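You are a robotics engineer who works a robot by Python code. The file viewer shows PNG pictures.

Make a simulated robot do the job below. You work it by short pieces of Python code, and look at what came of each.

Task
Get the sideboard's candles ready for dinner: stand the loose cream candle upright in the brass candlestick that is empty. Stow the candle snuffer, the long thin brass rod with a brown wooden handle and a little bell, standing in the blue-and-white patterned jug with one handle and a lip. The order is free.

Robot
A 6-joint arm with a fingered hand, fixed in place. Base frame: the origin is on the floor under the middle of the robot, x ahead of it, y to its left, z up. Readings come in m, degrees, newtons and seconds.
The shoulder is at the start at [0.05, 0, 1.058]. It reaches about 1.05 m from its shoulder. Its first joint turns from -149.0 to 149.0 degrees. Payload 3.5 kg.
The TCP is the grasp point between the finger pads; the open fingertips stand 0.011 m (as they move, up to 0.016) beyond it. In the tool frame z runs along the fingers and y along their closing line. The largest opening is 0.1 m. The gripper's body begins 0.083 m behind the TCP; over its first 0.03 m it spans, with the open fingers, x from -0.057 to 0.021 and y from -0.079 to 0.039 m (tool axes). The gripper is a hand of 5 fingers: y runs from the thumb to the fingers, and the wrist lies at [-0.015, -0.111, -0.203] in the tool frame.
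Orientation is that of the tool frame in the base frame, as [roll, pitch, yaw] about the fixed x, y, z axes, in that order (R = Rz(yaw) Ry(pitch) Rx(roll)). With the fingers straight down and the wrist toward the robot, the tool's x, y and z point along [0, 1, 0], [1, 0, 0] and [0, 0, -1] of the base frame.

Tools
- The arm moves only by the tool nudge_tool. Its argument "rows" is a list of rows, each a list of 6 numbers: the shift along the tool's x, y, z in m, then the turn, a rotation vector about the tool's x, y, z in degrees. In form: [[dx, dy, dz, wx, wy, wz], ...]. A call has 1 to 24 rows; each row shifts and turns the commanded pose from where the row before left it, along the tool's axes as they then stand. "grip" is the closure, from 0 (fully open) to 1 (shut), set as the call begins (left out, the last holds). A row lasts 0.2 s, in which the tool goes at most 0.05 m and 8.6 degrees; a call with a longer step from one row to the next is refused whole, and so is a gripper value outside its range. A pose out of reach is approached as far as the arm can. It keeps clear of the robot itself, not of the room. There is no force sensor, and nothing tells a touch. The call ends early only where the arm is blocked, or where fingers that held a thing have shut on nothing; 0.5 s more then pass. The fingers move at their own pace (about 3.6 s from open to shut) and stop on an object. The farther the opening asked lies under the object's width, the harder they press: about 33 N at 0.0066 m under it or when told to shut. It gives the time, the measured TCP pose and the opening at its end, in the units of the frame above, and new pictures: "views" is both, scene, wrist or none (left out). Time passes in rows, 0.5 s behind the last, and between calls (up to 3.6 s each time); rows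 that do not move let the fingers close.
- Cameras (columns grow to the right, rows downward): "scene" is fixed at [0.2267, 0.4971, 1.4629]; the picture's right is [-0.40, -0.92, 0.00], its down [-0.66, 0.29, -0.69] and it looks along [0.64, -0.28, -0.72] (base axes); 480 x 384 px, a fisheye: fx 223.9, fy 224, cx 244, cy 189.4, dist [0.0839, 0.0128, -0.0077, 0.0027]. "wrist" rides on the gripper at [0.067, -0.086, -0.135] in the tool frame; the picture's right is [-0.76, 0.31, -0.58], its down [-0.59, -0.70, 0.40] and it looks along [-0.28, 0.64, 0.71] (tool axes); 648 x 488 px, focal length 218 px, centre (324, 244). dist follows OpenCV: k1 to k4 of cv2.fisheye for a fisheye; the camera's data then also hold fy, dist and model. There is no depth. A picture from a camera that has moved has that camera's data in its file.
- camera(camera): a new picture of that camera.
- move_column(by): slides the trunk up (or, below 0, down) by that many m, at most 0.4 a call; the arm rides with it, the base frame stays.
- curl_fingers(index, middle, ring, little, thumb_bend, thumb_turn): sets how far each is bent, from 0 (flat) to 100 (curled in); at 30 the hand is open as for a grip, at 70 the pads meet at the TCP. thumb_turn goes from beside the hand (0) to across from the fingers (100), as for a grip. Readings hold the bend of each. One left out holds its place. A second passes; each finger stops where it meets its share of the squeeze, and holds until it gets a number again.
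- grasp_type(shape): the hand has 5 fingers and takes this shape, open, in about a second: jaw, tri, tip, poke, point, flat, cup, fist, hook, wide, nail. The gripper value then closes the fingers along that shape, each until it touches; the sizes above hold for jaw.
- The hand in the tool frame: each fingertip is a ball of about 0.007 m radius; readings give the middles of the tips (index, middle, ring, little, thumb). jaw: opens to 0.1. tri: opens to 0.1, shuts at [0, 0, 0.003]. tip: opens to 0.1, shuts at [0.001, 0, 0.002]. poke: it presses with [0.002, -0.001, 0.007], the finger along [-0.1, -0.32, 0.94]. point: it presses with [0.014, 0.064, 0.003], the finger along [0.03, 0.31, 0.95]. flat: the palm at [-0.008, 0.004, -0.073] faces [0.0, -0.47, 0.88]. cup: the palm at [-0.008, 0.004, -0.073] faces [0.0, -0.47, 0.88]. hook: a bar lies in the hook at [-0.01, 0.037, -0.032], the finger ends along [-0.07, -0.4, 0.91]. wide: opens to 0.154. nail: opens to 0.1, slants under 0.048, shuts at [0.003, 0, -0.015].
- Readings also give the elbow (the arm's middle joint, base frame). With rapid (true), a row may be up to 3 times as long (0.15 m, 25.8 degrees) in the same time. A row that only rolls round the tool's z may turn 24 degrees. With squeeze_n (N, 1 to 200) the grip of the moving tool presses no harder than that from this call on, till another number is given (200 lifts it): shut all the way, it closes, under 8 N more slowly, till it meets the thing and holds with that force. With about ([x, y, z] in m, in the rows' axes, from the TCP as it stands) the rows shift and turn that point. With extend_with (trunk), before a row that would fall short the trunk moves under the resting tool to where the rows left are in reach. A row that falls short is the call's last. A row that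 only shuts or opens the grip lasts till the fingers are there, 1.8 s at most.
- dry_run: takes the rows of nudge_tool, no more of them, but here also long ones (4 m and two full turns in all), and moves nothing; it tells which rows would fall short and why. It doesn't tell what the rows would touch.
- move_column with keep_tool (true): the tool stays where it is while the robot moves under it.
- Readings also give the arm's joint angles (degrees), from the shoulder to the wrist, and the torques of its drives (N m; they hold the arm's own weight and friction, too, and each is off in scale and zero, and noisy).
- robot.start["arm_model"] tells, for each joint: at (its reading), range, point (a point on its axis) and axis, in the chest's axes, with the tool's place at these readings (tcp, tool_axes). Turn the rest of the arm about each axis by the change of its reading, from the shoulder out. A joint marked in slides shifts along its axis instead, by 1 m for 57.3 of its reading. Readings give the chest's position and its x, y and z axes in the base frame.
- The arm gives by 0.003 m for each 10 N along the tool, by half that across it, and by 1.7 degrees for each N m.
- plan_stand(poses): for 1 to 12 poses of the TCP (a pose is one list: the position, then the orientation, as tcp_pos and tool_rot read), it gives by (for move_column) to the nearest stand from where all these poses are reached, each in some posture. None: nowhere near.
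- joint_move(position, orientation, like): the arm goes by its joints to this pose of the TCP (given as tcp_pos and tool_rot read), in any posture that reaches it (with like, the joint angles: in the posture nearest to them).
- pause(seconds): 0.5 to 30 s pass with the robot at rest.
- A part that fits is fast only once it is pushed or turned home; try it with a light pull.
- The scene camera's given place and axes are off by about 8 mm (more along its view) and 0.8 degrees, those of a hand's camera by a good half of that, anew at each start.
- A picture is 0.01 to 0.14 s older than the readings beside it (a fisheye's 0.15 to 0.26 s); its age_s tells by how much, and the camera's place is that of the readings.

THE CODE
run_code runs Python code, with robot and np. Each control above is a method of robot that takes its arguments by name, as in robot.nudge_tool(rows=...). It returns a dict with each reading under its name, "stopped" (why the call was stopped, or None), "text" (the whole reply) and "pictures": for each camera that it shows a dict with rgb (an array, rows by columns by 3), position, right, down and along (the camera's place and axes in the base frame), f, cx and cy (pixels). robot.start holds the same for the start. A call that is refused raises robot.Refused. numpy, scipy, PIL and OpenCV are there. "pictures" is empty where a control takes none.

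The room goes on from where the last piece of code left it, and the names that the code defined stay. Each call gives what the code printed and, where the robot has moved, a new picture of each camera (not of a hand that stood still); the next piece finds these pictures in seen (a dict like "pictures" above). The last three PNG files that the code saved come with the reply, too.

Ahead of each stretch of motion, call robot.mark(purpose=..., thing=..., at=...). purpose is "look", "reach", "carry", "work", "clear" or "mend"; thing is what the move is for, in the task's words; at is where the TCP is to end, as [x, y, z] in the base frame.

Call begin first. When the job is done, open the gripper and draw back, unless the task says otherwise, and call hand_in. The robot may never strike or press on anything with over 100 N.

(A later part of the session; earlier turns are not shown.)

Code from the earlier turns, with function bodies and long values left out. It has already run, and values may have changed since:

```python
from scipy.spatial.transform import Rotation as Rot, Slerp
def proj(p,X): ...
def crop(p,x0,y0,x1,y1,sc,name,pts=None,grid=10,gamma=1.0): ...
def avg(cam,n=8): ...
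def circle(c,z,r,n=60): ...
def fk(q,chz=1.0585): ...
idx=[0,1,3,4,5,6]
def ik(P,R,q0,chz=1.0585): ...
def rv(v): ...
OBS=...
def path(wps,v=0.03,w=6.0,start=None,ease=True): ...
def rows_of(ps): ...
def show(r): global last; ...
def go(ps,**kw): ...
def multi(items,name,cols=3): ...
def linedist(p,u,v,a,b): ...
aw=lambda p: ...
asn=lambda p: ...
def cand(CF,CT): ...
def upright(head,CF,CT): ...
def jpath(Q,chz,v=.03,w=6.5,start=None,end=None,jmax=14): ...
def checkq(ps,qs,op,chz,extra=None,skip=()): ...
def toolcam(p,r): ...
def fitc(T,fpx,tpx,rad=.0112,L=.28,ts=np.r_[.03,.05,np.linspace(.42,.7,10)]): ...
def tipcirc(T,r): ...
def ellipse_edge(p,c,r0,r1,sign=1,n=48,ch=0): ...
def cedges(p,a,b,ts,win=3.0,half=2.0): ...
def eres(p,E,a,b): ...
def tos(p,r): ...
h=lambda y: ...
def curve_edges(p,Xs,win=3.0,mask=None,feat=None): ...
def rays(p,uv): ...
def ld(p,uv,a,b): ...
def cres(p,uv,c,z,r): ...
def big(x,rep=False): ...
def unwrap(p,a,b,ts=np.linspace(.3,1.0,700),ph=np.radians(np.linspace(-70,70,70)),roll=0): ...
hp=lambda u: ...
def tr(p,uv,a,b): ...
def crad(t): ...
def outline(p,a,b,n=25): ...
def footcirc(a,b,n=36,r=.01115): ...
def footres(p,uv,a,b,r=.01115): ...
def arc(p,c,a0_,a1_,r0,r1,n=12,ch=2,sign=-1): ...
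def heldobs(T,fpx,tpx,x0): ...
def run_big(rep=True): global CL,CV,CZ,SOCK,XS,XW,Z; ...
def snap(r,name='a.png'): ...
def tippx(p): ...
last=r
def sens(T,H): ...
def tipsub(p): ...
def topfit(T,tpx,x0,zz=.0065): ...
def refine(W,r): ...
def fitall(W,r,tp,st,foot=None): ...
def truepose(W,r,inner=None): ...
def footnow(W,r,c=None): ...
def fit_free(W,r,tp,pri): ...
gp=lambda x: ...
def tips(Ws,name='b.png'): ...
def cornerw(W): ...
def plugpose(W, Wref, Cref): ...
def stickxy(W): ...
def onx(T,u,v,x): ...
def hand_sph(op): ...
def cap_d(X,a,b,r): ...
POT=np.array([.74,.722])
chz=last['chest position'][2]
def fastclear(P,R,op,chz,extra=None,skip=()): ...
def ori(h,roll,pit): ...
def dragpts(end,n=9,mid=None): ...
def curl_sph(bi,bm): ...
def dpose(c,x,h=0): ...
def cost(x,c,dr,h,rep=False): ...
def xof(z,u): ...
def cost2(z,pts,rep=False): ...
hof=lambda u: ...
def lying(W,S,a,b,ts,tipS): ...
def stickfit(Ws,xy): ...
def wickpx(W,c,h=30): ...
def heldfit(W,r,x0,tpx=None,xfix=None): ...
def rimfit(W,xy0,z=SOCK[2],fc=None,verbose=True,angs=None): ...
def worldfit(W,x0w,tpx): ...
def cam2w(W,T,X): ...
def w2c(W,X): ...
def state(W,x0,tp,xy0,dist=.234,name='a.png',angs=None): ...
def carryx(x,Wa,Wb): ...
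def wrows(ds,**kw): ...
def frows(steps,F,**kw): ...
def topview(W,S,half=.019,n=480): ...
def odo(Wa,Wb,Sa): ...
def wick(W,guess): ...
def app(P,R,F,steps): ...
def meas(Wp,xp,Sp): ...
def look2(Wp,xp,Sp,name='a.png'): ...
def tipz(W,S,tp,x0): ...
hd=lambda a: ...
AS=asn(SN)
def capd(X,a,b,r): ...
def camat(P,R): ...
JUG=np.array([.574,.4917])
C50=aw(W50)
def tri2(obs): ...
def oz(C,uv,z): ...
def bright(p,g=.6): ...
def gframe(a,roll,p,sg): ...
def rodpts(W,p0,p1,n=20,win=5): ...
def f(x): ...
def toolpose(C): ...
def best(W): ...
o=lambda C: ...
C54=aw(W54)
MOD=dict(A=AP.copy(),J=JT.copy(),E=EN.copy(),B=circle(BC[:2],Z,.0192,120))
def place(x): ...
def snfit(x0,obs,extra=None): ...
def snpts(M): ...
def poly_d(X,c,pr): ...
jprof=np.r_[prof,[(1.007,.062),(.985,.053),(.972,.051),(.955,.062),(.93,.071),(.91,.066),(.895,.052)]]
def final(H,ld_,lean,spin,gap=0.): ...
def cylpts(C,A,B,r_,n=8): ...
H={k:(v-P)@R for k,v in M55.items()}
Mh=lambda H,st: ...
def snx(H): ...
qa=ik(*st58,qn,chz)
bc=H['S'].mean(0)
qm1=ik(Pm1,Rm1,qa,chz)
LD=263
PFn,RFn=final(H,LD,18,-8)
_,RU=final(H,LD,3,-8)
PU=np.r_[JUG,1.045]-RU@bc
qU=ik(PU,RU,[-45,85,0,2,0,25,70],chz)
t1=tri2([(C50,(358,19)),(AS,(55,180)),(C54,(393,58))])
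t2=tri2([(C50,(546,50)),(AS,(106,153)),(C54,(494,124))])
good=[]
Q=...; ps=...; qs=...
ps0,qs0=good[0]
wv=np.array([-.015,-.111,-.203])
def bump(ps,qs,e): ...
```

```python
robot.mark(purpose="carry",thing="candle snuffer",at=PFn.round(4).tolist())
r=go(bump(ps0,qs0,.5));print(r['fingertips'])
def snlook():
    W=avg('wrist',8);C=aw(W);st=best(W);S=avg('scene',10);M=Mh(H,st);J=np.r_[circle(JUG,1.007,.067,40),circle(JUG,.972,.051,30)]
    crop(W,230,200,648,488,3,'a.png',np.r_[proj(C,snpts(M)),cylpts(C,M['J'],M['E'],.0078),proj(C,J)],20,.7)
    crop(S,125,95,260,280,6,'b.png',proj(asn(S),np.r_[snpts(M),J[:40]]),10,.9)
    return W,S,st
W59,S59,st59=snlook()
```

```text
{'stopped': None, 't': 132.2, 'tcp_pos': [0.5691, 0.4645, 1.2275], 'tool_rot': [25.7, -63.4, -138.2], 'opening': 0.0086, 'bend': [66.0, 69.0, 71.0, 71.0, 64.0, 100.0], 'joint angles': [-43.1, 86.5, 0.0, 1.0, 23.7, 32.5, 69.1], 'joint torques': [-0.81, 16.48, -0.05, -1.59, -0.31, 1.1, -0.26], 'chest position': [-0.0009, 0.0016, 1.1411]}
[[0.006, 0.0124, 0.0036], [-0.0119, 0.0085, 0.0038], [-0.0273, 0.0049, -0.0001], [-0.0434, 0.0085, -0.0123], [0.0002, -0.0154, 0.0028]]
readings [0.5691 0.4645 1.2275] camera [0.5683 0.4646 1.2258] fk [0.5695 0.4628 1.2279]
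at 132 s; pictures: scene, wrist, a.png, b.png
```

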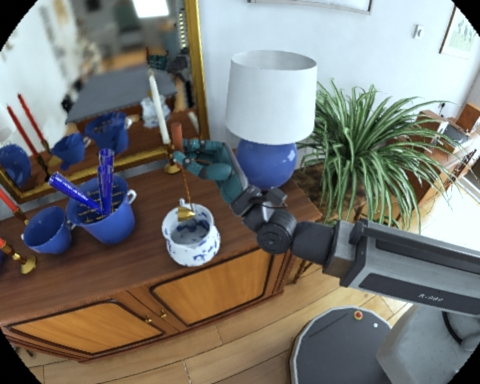

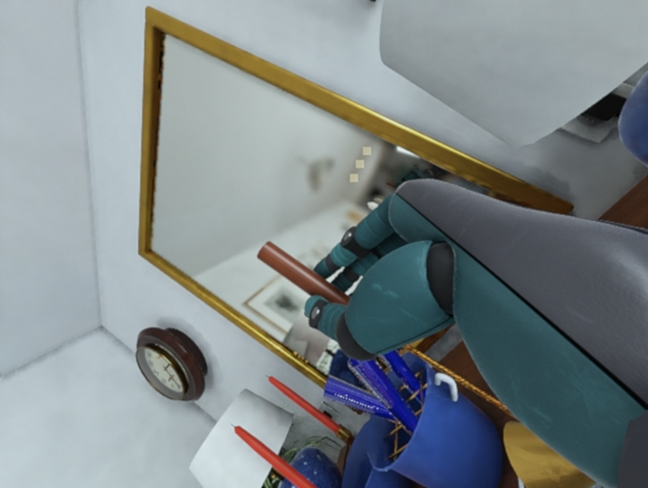

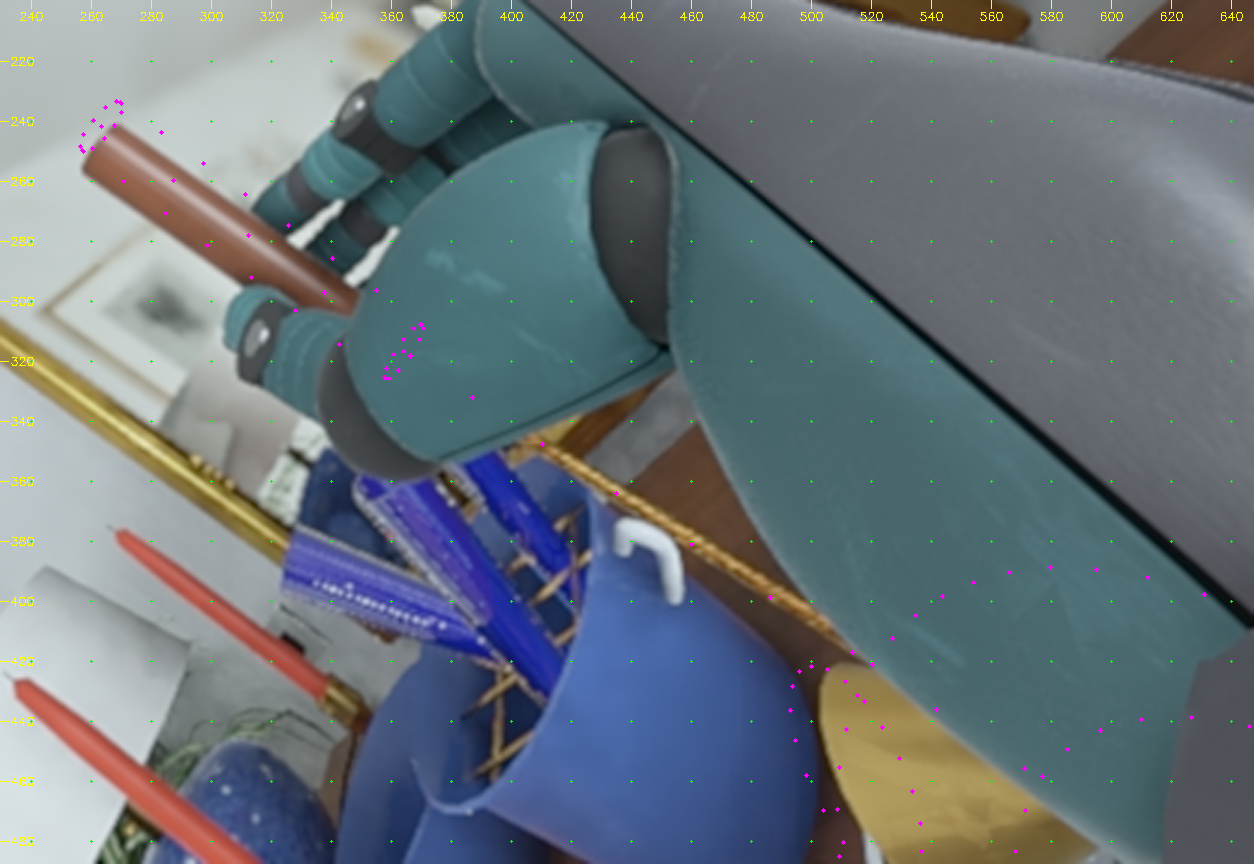

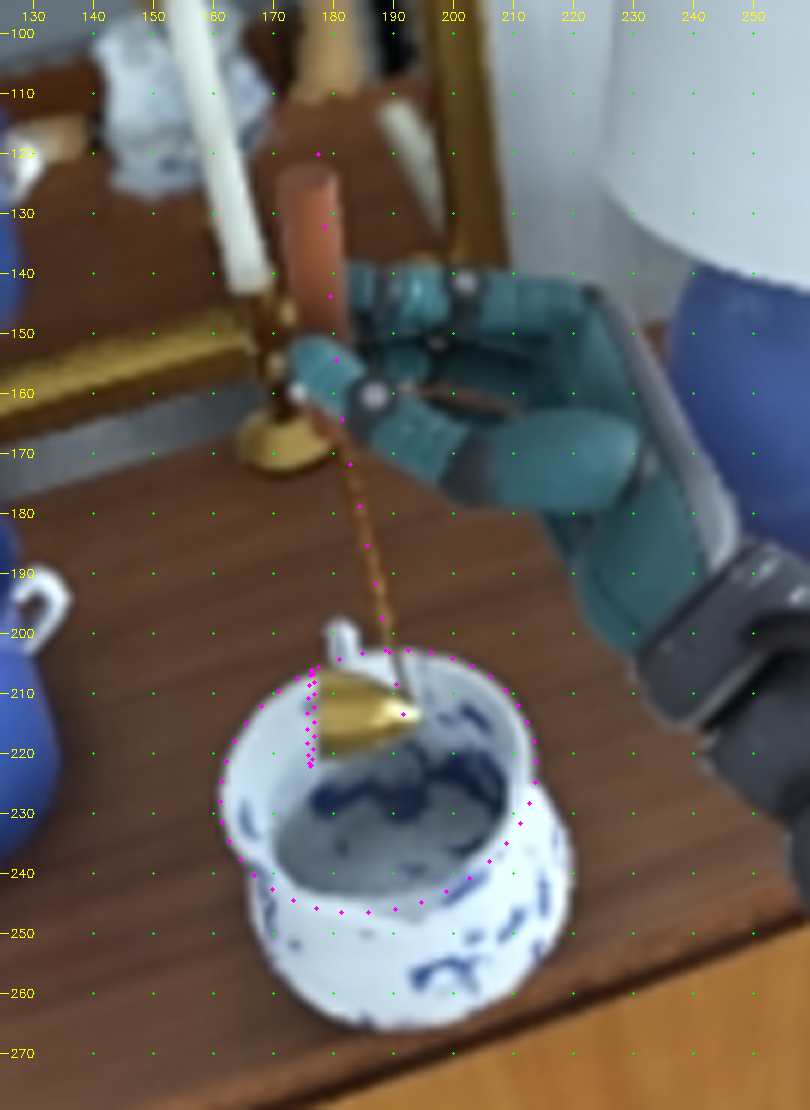

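```python
def xof(M):
    Rr,_=Rot.align_vectors(np.vstack([M['B'],M['E'],M['A']])-M['J'],np.vstack([MOD['B'],MOD['E'],MOD['A']])-MOD['J']);return np.r_[M['J'],np.degrees(Rr.as_rotvec())]
C59=aw(W59);A59=asn(S59)
x59,M59=snfit(xof(Mh(H,st59)),[(C59,'E',(263.5,249),1),(A59,'E',(176,124.5),1.5),(C59,'rod',np.array([(415,352),(460,379.5),(500,405)]),.0007),(A59,'rod',np.array([(182.5,171),(188.5,197.5)]),.001),(A59,'A',(193,213.5),1),(C59,'hnd',np.array([(300,274.5)]),.0007),(C59,'bell',np.array([(503,432),(505,450),(512,468),(523,486)]),1.),(A59,'bell',np.array([(177.8,210),(177.8,217)]),1.)])
H={k:(v-st59[0])@st59[1] for k,v in M59.items()};print({k:H[k].round(4) for k in 'AJE'},'at x=0',(H['J']+(H['E']-H['J'])*(-H['J'][0]/(H['E'][0]-H['J'][0]))).round(4))
bc=H['S'].mean(0);FLO=.891
PFn,RFn=final(H,LD,18,-4,gap=.001);print(PFn,(PFn+RFn@bc)-np.r_[JUG,0])
sl=Slerp([0,1],Rot.from_matrix([st59[1],RFn]));Rm_=sl(.55).as_matrix();Pm_=np.r_[JUG,.965]-Rm_@bc
ps=path([(Pm_,Rm_),(PFn+[0,0,.012]-.004*hd(LD),RFn)],v=.022,w=4,start=st59)
ps+=[(PFn+[0,0,.006]-.002*hd(LD),RFn),(PFn+[0,0,.002]-.0005*hd(LD),RFn)]
q=np.array(last['joint angles'])
for p_,r_ in ps:
    q=ik(p_,r_,q,chz);print(p_.round(3),(p_+r_@bc).round(3),q[idx].round(1),fastclear(p_,r_,.015,chz,snx(H))[0][:2])
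print(robot.dry_run(rows=rows_of(ps))['text'])
```

```text
[ 0.5691  0.4717  1.1869 98.2455 -7.6727 -8.8235] cost 1.1 {'A': array([0.573 , 0.4717, 1.0363]), 'J': array([0.5691, 0.4717, 1.1869]), 'E': array([0.5666, 0.4654, 1.2803])} bell [0.5788 0.5077 1.0395] 1.0205
{'A': array([-0.1738, -0.0362, -0.0692]), 'J': array([-0.0378, -0.0103, -0.0097]), 'E': array([0.0484, 0.0083, 0.0218])} at x=0 [ 0.     -0.0022  0.0041]
[0.5646 0.4083 1.0791] [-0.0007 -0.0087  0.9044]
[0.569 0.465 1.227] [0.575 0.487 1.038] [-43.3  86.4   1.   23.8  32.6  68.9] [(0.0423, 'snuf', 'jug'), (0.1369, 'snuf', 'top')]
[0.568 0.462 1.216] [0.575 0.488 1.028] [-43.3  84.9   1.1  23.4  34.8  70.4] [(0.0378, 'snuf', 'jug'), (0.1276, 'snuf', 'top')]
[0.568 0.457 1.196] [0.574 0.49  1.009] [-43.4  82.1   1.2  22.8  38.9  73.2] [(0.0295, 'snuf', 'jug'), (0.1093, 'snuf', 'top')]
[0.567 0.45  1.176] [0.574 0.491 0.991] [-43.4  79.3   1.4  22.4  42.9  75.8] [(0.0245, 'snuf', 'jug'), (0.0916, 'snuf', 'top')]
[0.567 0.443 1.157] [0.574 0.492 0.973] [-43.3  76.6   1.6  22.2  46.8  78.4] [(0.0227, 'snuf', 'jug'), (0.0745, 'snuf', 'top')]
[0.566 0.436 1.138] [0.574 0.492 0.956] [-43.3  74.    1.8  22.2  50.7  80.9] [(0.0254, 'snuf', 'jug'), (0.058, 'snuf', 'top')]
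[0.566 0.427 1.119] [0.574 0.49  0.94 ] [-43.2  71.4   2.1  22.4  54.4  83.4] [(0.0228, 'snuf', 'jug'), (0.0421, 'snuf', 'top')]
[0.565 0.417 1.1  ] [0.574 0.488 0.924] [-43.   69.    2.4  22.6  58.1  85.9] [(0.0142, 'snuf', 'jug'), (0.0269, 'snuf', 'top')]
[0.565 0.412 1.091] [0.574 0.487 0.916] [-42.8  67.8   2.6  22.8  59.8  87.2] [(0.0092, 'snuf', 'jug'), (0.0194, 'snuf', 'top')]
[0.565 0.41  1.085] [0.574 0.485 0.91 ] [-42.7  67.2   2.6  22.5  60.4  87.7] [(0.0057, 'snuf', 'jug'), (0.0134, 'snuf', 'top')]
[0.565 0.409 1.081] [0.573 0.483 0.906] [-42.6  66.7   2.7  22.3  60.8  88. ] [(0.0031, 'snuf', 'jug'), (0.0094, 'snuf', 'top')]
every row is in reach
fingertips at the last pose, as now bent (base frame): [[0.574, 0.403, 1.088], [0.577, 0.415, 1.074], [0.579, 0.422, 1.059], [0.583, 0.42, 1.04], [0.552, 0.419, 1.081]]
at 132 s; pictures: scene, wrist
```

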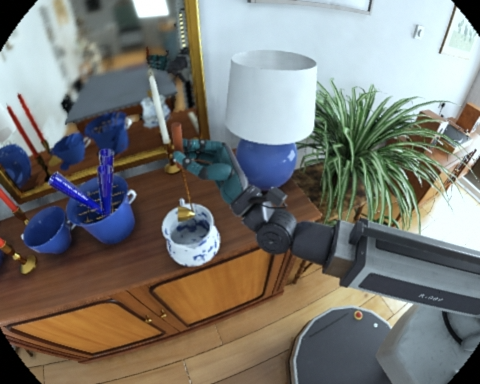

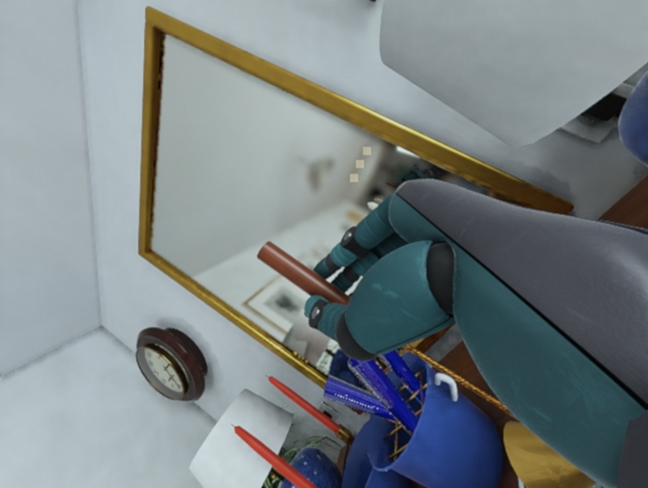

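```python
robot.mark(purpose="carry",thing="candle snuffer",at=PFn.round(4).tolist())
r=go(ps);print(r['fingertips'])
W60,S60,st60=snlook()
M=Mh(H,st60);print(M['S'][:,2].min(),M['A'])
```

```text
{'stopped': None, 't': 134.6, 'tcp_pos': [0.5649, 0.4084, 1.082], 'tool_rot': [6.1, -50.5, -123.0], 'opening': 0.009, 'bend': [66.0, 69.0, 71.0, 71.0, 63.0, 100.0], 'joint angles': [-42.5, 66.9, 0.0, 2.6, 22.5, 60.3, 88.3], 'joint torques': [0.29, 15.25, -0.06, -11.15, -0.56, 1.14, -0.16], 'chest position': [-0.0009, 0.0015, 1.1411]}
[[0.006, 0.0124, 0.0036], [-0.0107, 0.0078, 0.004], [-0.0273, 0.0049, -0.0001], [-0.0434, 0.0085, -0.0123], [0.0005, -0.0149, 0.0018]]
readings [0.5649 0.4084 1.082 ] camera [0.5641 0.4086 1.081 ] fk [0.5657 0.4077 1.0822]
0.8936212431335784 [0.57   0.4696 0.9011]
at 135 s; pictures: scene, wrist, a.png, b.png
```

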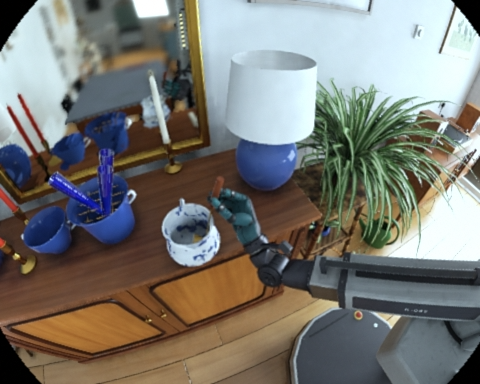

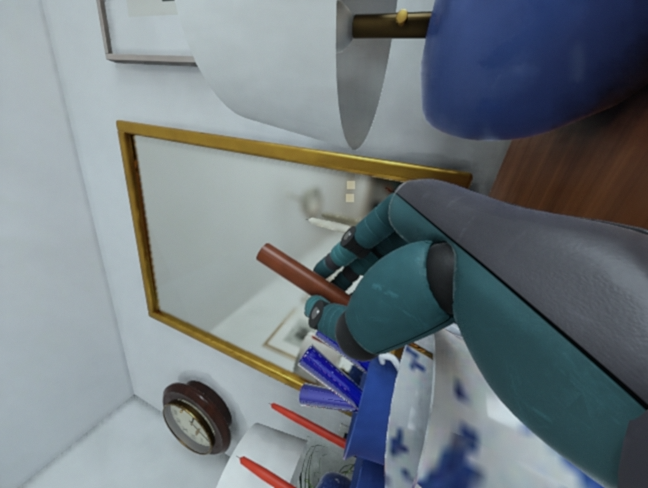

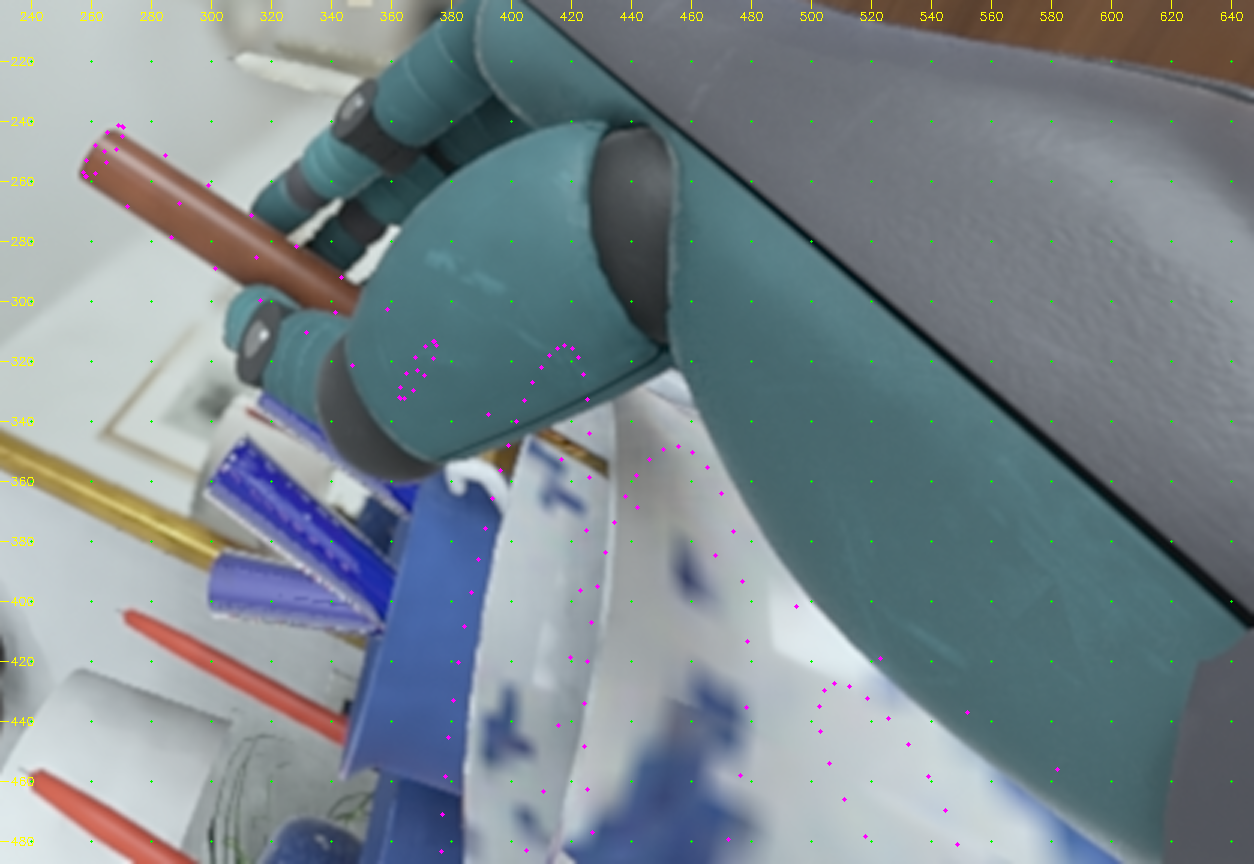

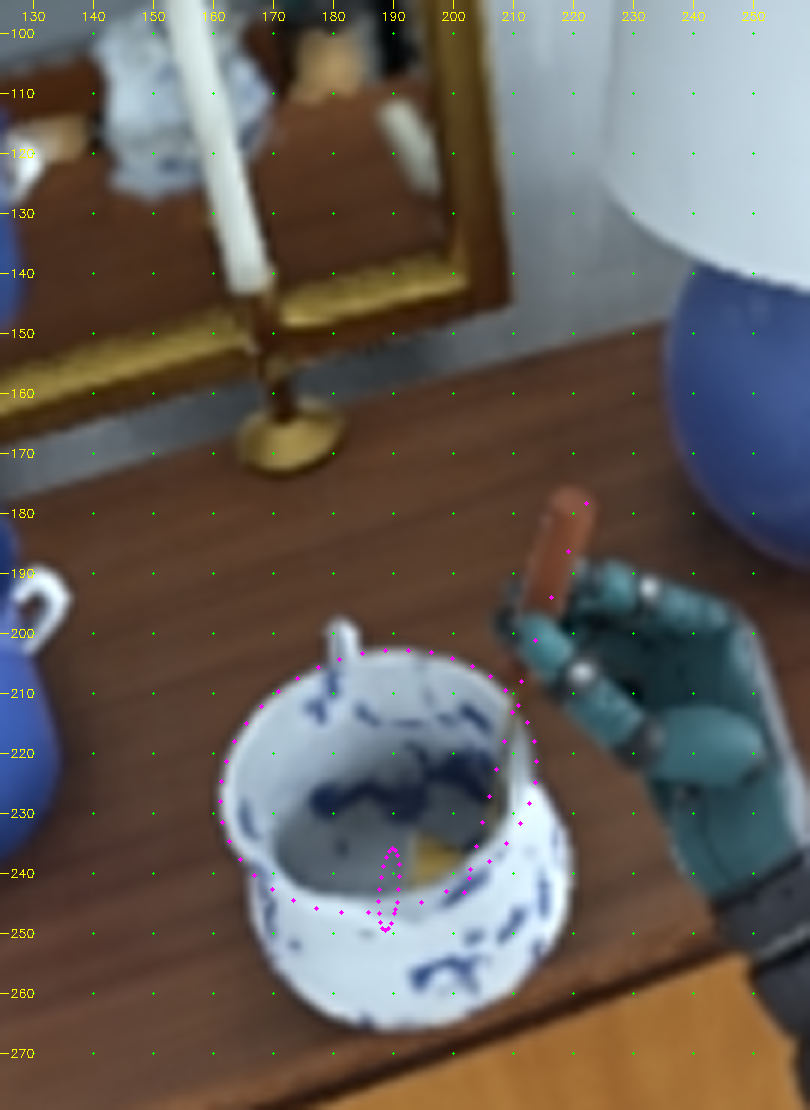

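```python
C60=aw(W60);A60=asn(S60);Gp=st60[0]+st60[1]@np.array([0,-.0022,.0041])
x60,M60=snfit(xof(Mh(H,st60)),[(C60,'E',(262.3,251),1),(A60,'E',(220.3,178.5),1.5),(C60,'rod',np.array([(411,344),(430,355.3)]),.0007),(A60,'rod',np.array([(209.6,218),(207.6,228)]),.001),(C60,'hnd',np.array([(300,275.3)]),.0007),(A60,'bell',np.array([(193.6,236),(193,241)]),1.)],lambda M,x:np.r_[(M['J']+.4385*(M['E']-M['J'])-Gp)/.002,(x[3:]-xof(Mh(H,st60))[3:])/6])
H={k:(v-st60[0])@st60[1] for k,v in M60.items()};bc=H['S'].mean(0)
u=M60['E']-M60['A'];print('lean',np.degrees(np.arctan2(np.hypot(*u[:2]),u[2])),np.degrees(np.arctan2(u[1],u[0]))%360,'low',M60['S'][M60['S'][:,2].argmin()],fastclear(*st60,.015,chz,snx(H))[0][:2])
m=M60['B'].mean(0)-M60['A'];print('mouth',np.degrees(np.arctan2(m[1],m[0])))
FLO=.887
for ld_,sp in((263,0),(270,0),(270,-8),(278,-8)):
    Pn,Rn=final(H,ld_,18,sp,gap=.0005);print(ld_,sp,(Pn-st60[0]).round(4),np.degrees(Rot.from_matrix(Rn@st60[1].T).as_rotvec()).round(1),fastclear(Pn,Rn,.04,chz)[0][:2])
multi([(bright(S60,.8),203,215,42,proj(A60,snpts(M60))),(bright(S60,.8),203,228,20),(W60,350,300,100,proj(C60,snpts(M60)))],'a.png')
```

```text
[  0.5659   0.4247   1.0458 112.366   -9.489  -12.2941] cost 0.9 {'A': array([0.571 , 0.4617, 0.8999]), 'J': array([0.5659, 0.4247, 1.0458]), 'E': array([0.5623, 0.3957, 1.1348])} bell [0.5786 0.4955 0.9118] 0.894
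lean 15.828803467161743 262.5555668965689 low [0.577  0.4866 0.8915] [(-0.0011, 'snuf', 'jug'), (0.0079, 'snuf', 'top')]
mouth 77.26161650583143
263 0 [-0.      0.0004 -0.0075] [ 2.  -1.7  5.2] [(0.0223, 'fing', 'jug'), (0.0372, 'wrist', 'top')]
270 0 [ 0.0102 -0.0002 -0.0075] [ 2.1 -1.6 12.2] [(0.0223, 'fing', 'jug'), (0.0265, 'wrist', 'top')]
270 -8 [ 0.0099 -0.0003 -0.0074] [2.2 0.7 4.6] [(0.0243, 'fing', 'jug'), (0.0335, 'wrist', 'top')]
278 -8 [ 0.0215  0.0006 -0.0074] [ 2.2  0.9 12.6] [(0.0243, 'fing', 'jug'), (0.0259, 'wrist', 'top')]
at 135 s; pictures: a.png
```

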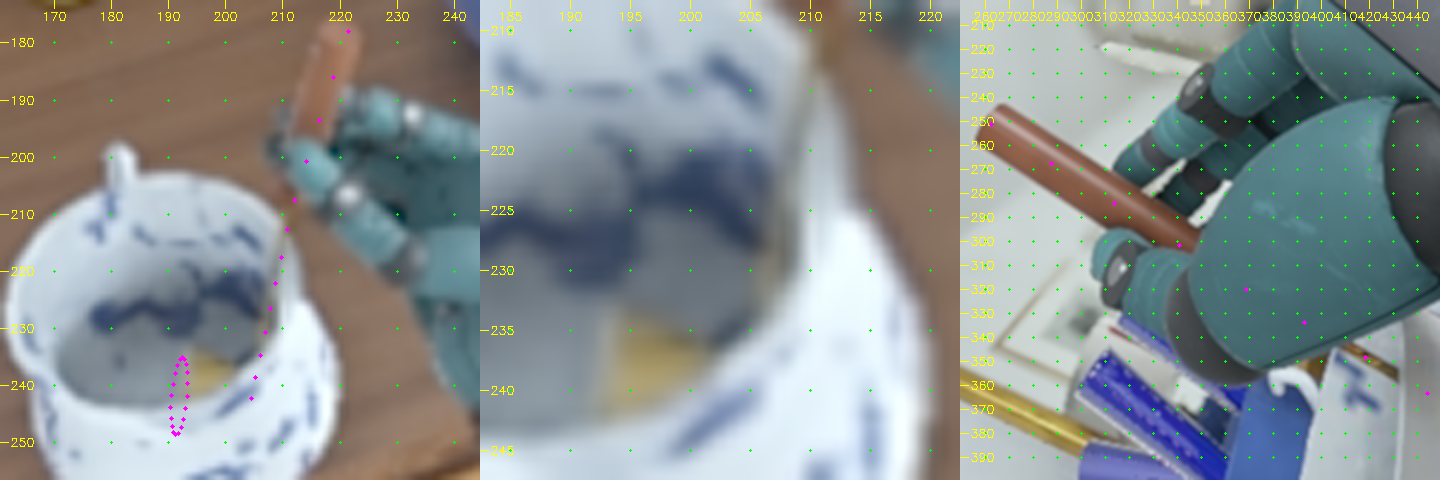

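```python
P,R=st60
r=go(path([(P+[0,.0005,-.006],rv([2,-1.2,3.5])@R)],v=.003,w=2.2,start=st60));print(r['fingertips'])
W61,S61,st61=snlook()
M=Mh(H,st61);print(M['S'][:,2].min(),M['A'])
```

```text
{'stopped': None, 't': 135.5, 'tcp_pos': [0.5664, 0.4096, 1.0759], 'tool_rot': [5.7, -48.4, -119.5], 'opening': 0.0091, 'bend': [66.0, 69.0, 71.0, 71.0, 63.0, 100.0], 'joint angles': [-41.5, 66.0, 0.0, 3.1, 18.7, 61.7, 93.8], 'joint torques': [-0.21, 13.7, -0.11, -10.61, -0.56, 0.66, -0.28], 'chest position': [-0.001, 0.0014, 1.1411]}
[[0.0057, 0.012, 0.0026], [-0.0107, 0.0078, 0.004], [-0.0273, 0.0049, -0.0001], [-0.0434, 0.0085, -0.0123], [0.0005, -0.0149, 0.0018]]
readings [0.5664 0.4096 1.0759] camera [0.5664 0.4096 1.075 ] fk [0.5672 0.4083 1.077 ]
0.8882100823453315 [0.5729 0.4692 0.8958]
at 135 s; pictures: scene, wrist, a.png, b.png
```

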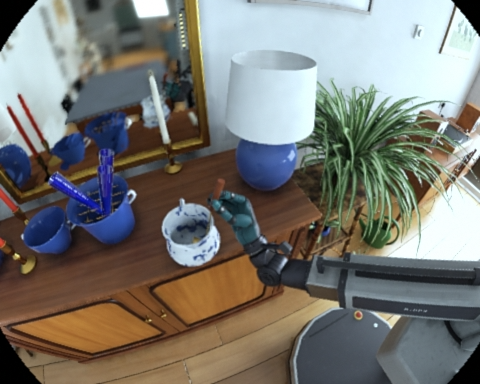

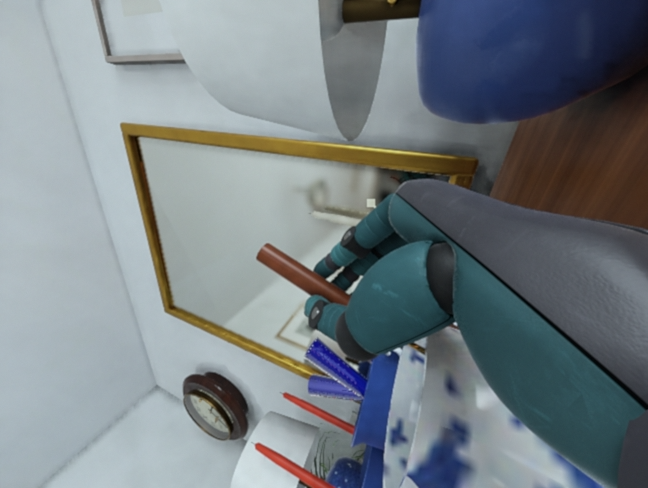

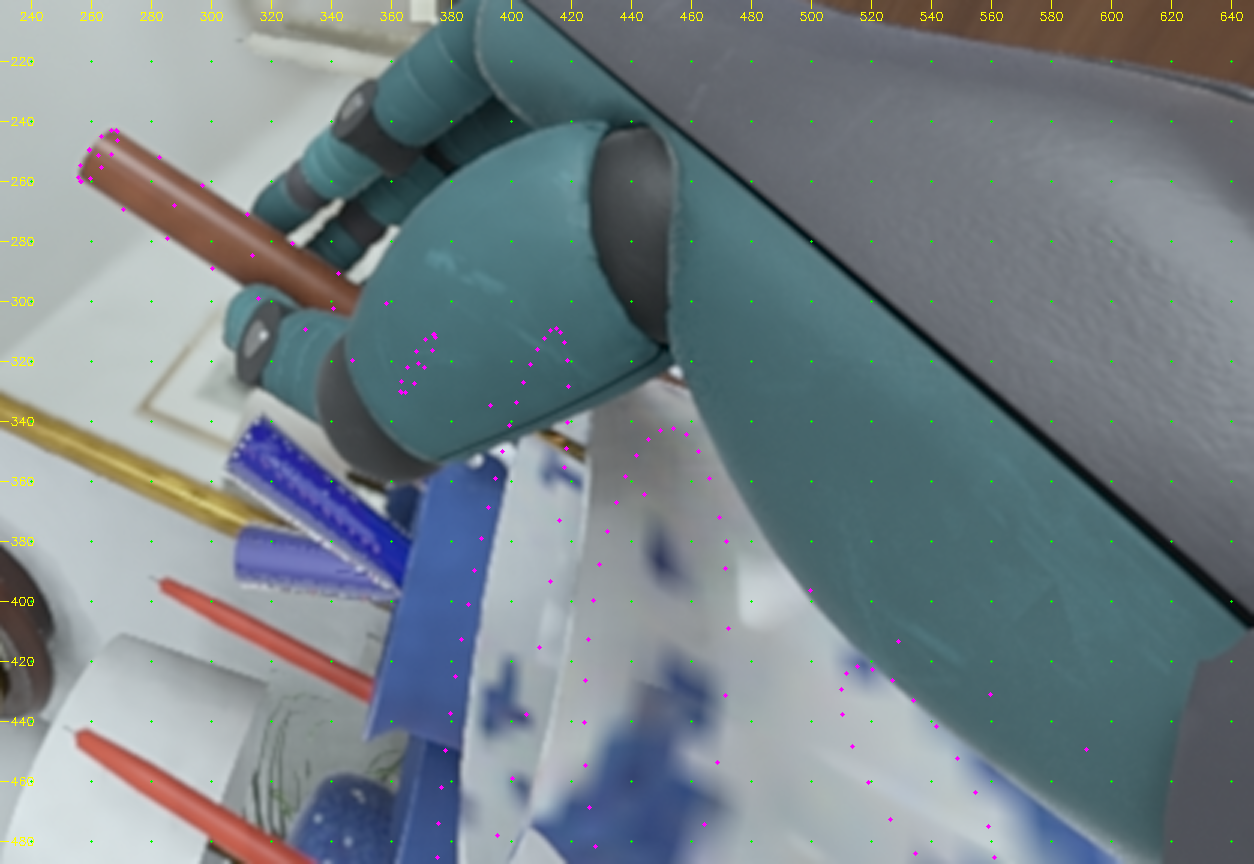

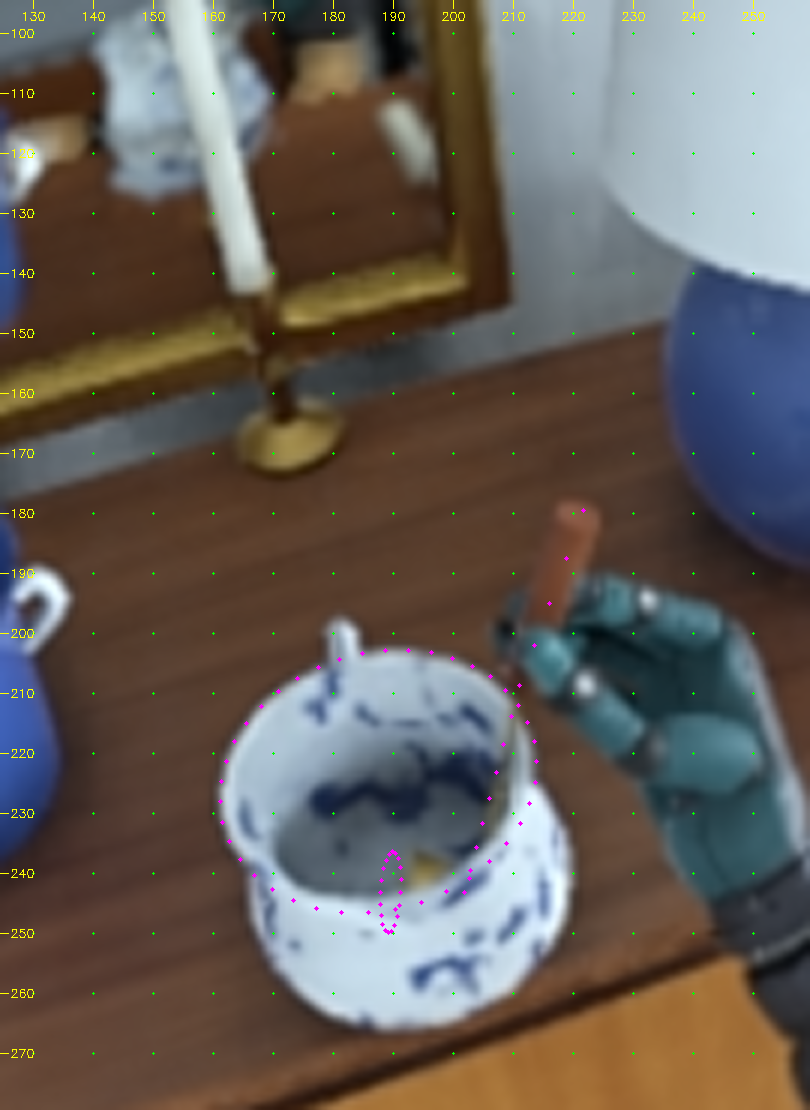

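```python
P,R=st61
robot.mark(purpose="clear",thing="candle snuffer",at=[0.50,0.31,1.09])
r=robot.nudge_tool(rows=[[0]*6],grip=.5);show(r);print(r['fingertips'])
W62,S62,st62=snlook();print(st62[1].round(2))
```

```text
{'stopped': None, 't': 137.0, 'tcp_pos': [0.5653, 0.4091, 1.0746], 'tool_rot': [6.0, -48.1, -119.7], 'opening': 0.0497, 'bend': [50.0, 50.0, 50.0, 51.0, 50.0, 100.0], 'joint angles': [-41.6, 65.8, 0.0, 3.1, 18.7, 62.2, 94.0], 'joint torques': [-0.01, 14.96, -0.26, -11.43, -0.41, 0.91, -0.19], 'chest position': [-0.0009, 0.0015, 1.1411]}
[[0.0059, 0.0314, 0.0033], [-0.0103, 0.0323, 0.0033], [-0.0284, 0.032, 0.0016], [-0.0436, 0.0326, -0.0122], [0.0003, -0.033, 0.003]]
readings [0.5653 0.4091 1.0746] camera [0.5656 0.4088 1.0739] fk [0.5654 0.4078 1.0762]
[[-0.33  0.9   0.28]
 [-0.58 -0.43  0.69]
 [ 0.74  0.07  0.66]]
at 137 s; pictures: scene, wrist, a.png, b.png
```

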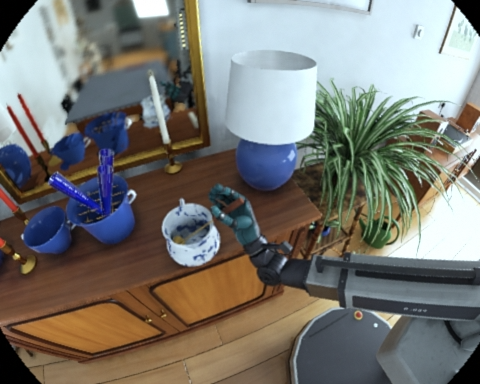

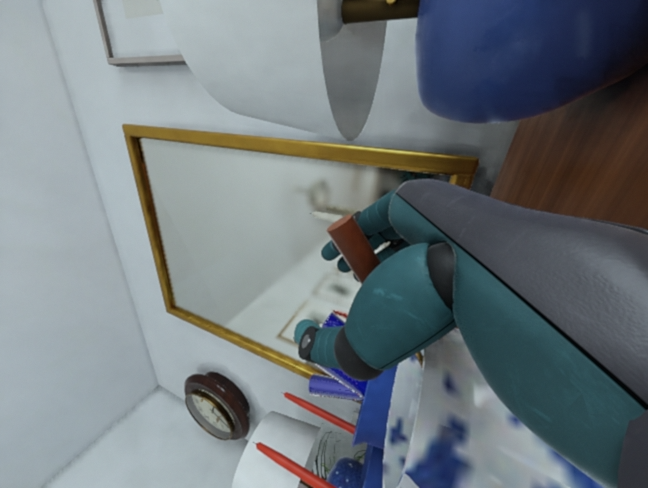

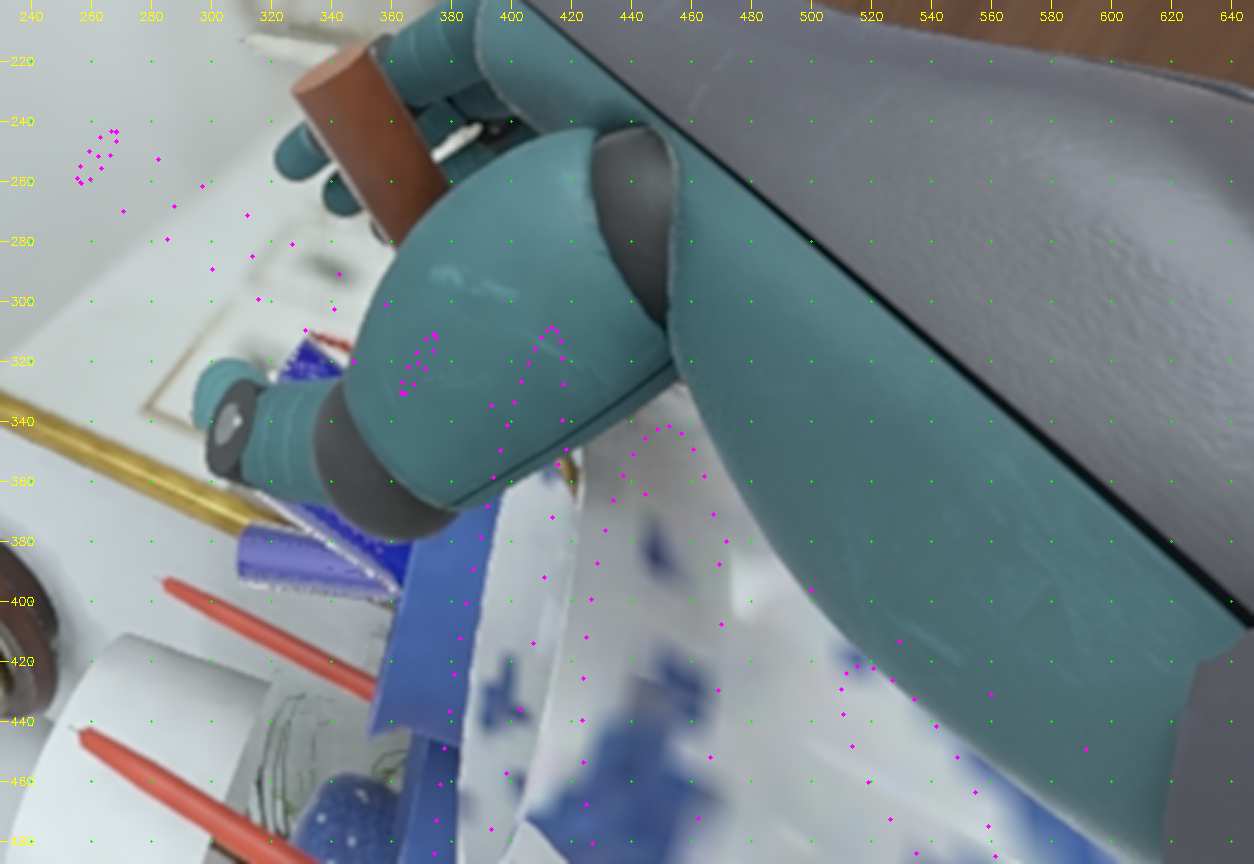

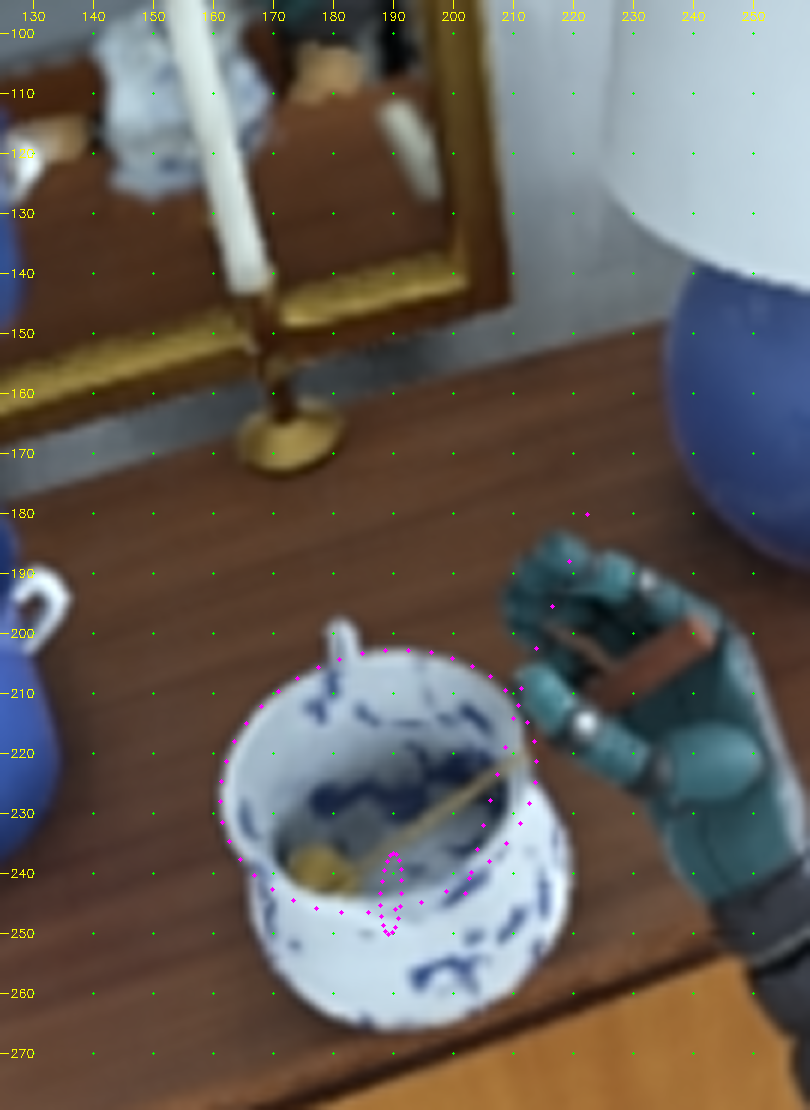

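```python
C62=aw(W62);A62=asn(S62)
x0=xof(Mh(H,st61));x0[3:]=np.degrees(Rot.from_matrix(rv([22,0,0])@rv(x0[3:])).as_rotvec());x0[:3]=[.56,.41,1.01]
x62,M62=snfit(x0,[(C62,'E',(339.5,222.5),1),(A62,'E',(241.3,200),1),(C62,'rod',np.array([(419,355)]),.0007),(A62,'rod',np.array([(190,235),(200,228.5),(210,221.8)]),.001),(C62,'hnd',np.array([(370.5,271.5)]),.0007),(A62,'A',(183,240),2)],lambda M,x:np.r_[(x[3:]-x0[3:])/10])
u=M62['E']-M62['A'];print('lean',np.degrees(np.arctan2(np.hypot(*u[:2]),u[2])),np.degrees(np.arctan2(u[1],u[0]))%360,'low',M62['S'][M62['S'][:,2].argmin()])
print({k:((M62[k]-st62[0])@st62[1]).round(4) for k in 'AJE'})
OBS['snuf']=lambda X:np.minimum(capd(X,M62['A'],M62['J'],.0022),capd(X,M62['J'],M62['E'],.008))
print(fastclear(*st62,.05,chz)[0][:3])
multi([(bright(S62,.8),208,222,42,proj(A62,snpts(M62))),(bright(S62,.7),186,234,20),(W62,370,280,100,np.r_[proj(C62,snpts(M62)),cylpts(C62,M62['J'],M62['E'],.0078)])],'a.png')
```

```text
[  0.5588   0.4267   1.0094 148.7283 -12.3842  -5.1059] cost 7.8 {'A': array([0.5844, 0.5408, 0.9145]), 'J': array([0.5588, 0.4267, 1.0094]), 'E': array([0.5432, 0.3518, 1.0635])} bell [0.5879 0.5612 0.9447] 0.9348
lean 52.40257445679161 257.6956779831313 low [0.5847 0.5417 0.9123]
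{'A': array([-0.2017, -0.0502, -0.0092]), 'J': array([-0.0564, -0.0181, -0.0326]), 'E': array([ 0.0324,  0.0035, -0.053 ])}
[(0.0097, 'fing', 'snuf'), (0.0254, 'fing', 'jug'), (0.04, 'wrist', 'top')]
at 137 s; pictures: a.png
```

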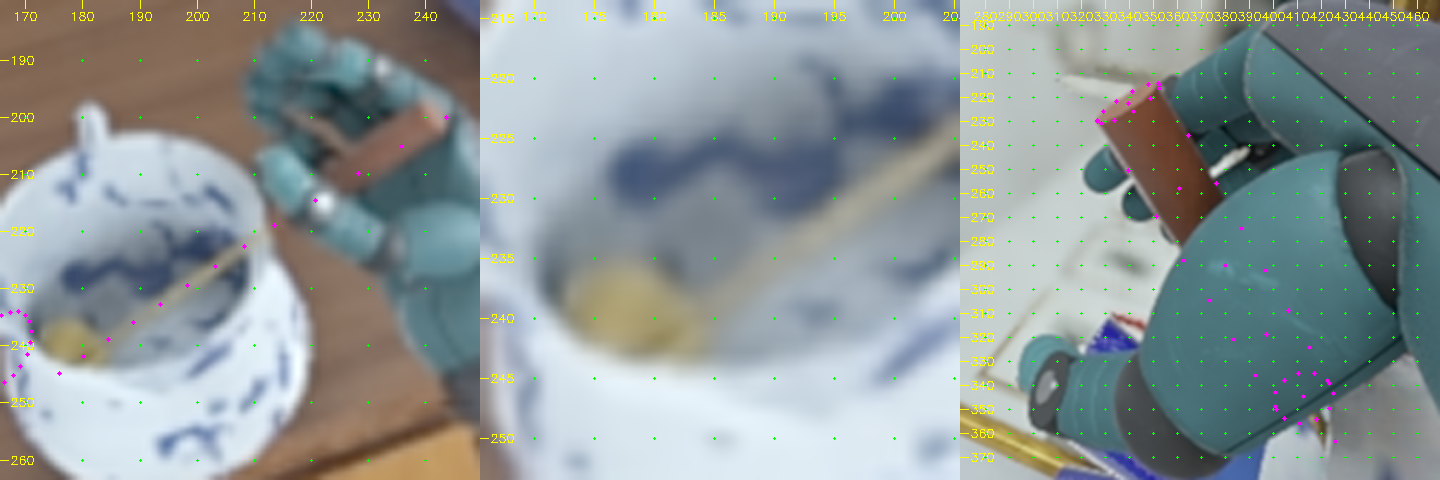

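```python
x62,M62=snfit(x0,[(C62,'E',(339.5,222.5),1),(A62,'E',(241.3,200),1.5),(C62,'rod',np.array([(419,355)]),.001),(A62,'rod',np.array([(190,235),(200,228.5),(210,221.8)]),.002),(C62,'hnd',np.array([(370.5,271.5)]),.001),(A62,'A',(182,241.3),.5),(A62,'bell',np.array([(172.7,239),(177,235.2),(181,237)]),.7)],lambda M,x:np.r_[(x[3:]-x0[3:])/20])
u=M62['E']-M62['A'];print('lean',np.degrees(np.arctan2(np.hypot(*u[:2]),u[2])),np.degrees(np.arctan2(u[1],u[0]))%360,'low',M62['S'][M62['S'][:,2].argmin()])
print({k:((M62[k]-st62[0])@st62[1]).round(4) for k in 'AJE'})
print(fastclear(*st62,.05,chz)[0][:3]);print('bell-wall',poly_d(M62['S'],JUG,jprof).min(),np.linalg.norm(M62['S'][:,:2]-JUG,axis=1).max(),'rod-wall',poly_d(np.linspace(M62['A'],M62['J'],50),JUG,jprof).min())
multi([(bright(S62,.8),208,222,42,proj(A62,snpts(M62))),(bright(S62,.7),222,213,24),(W62,370,280,100,np.r_[proj(C62,snpts(M62)),cylpts(C62,M62['J'],M62['E'],.0078)])],'a.png')
print(last['joint torques'])
```

```text
[  0.5644   0.4201   1.0037 143.431  -21.8233 -12.9537] cost 23.2 {'A': array([0.5991, 0.5232, 0.8994]), 'J': array([0.5644, 0.4201, 1.0037]), 'E': array([0.5422, 0.3518, 1.0638])} bell [0.6079 0.5446 0.9278] 0.9166
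lean 47.685777030125344 251.62281350547983 low [0.5994 0.5238 0.8971]
{'A': array([-0.2075, -0.0304, -0.0274]), 'J': array([-0.0587, -0.0106, -0.0394]), 'E': array([ 0.033 ,  0.0026, -0.053 ])}
[(0.0089, 'fing', 'snuf'), (0.0254, 'fing', 'jug'), (0.04, 'wrist', 'top')]
bell-wall 0.00012542908208146788 0.07833809676307939 rod-wall 0.00013350958670691718
[-0.01, 14.96, -0.26, -11.43, -0.41, 0.91, -0.19]
at 137 s; pictures: a.png
```

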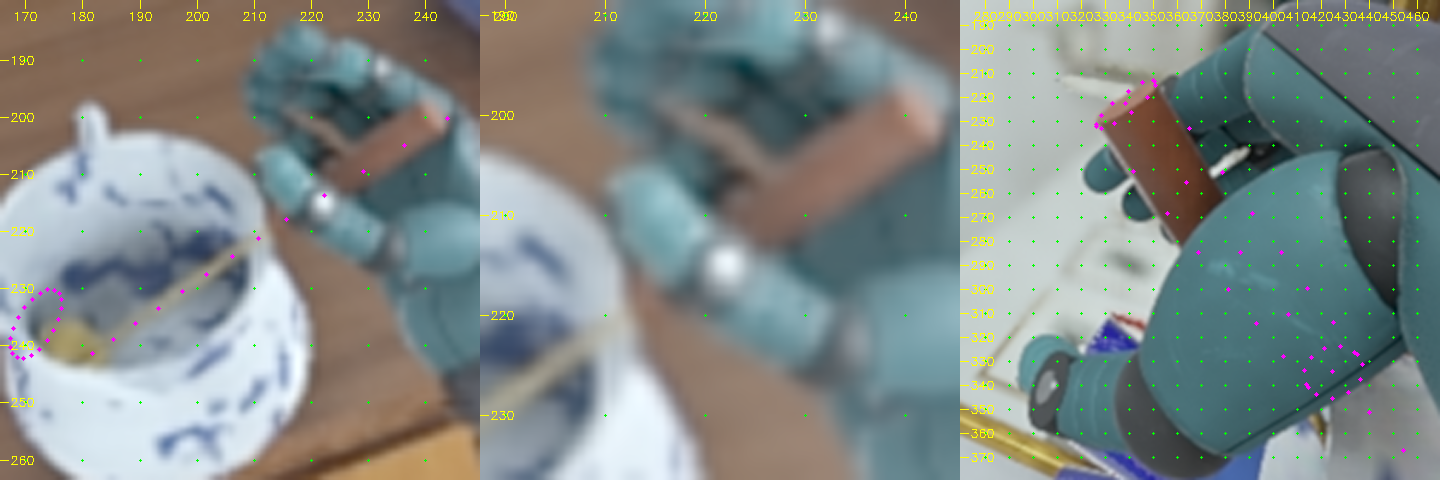

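```python
W63=avg('wrist',12);S63=avg('scene',40);C63=aw(W63);A63=asn(S63)
print(np.abs(S63['rgb']-S62['rgb'])[200:250,170:245].max(),np.abs(W63['rgb']-W62['rgb'])[200:380,300:440].max())
crop(S63,160,185,255,255,15,'a.png',None,5,.8)
crop(W63,300,195,450,400,5,'b.png',None,10,.8)
```

```text
1.2749977 4.5416718
at 137 s; pictures: a.png, b.png
```

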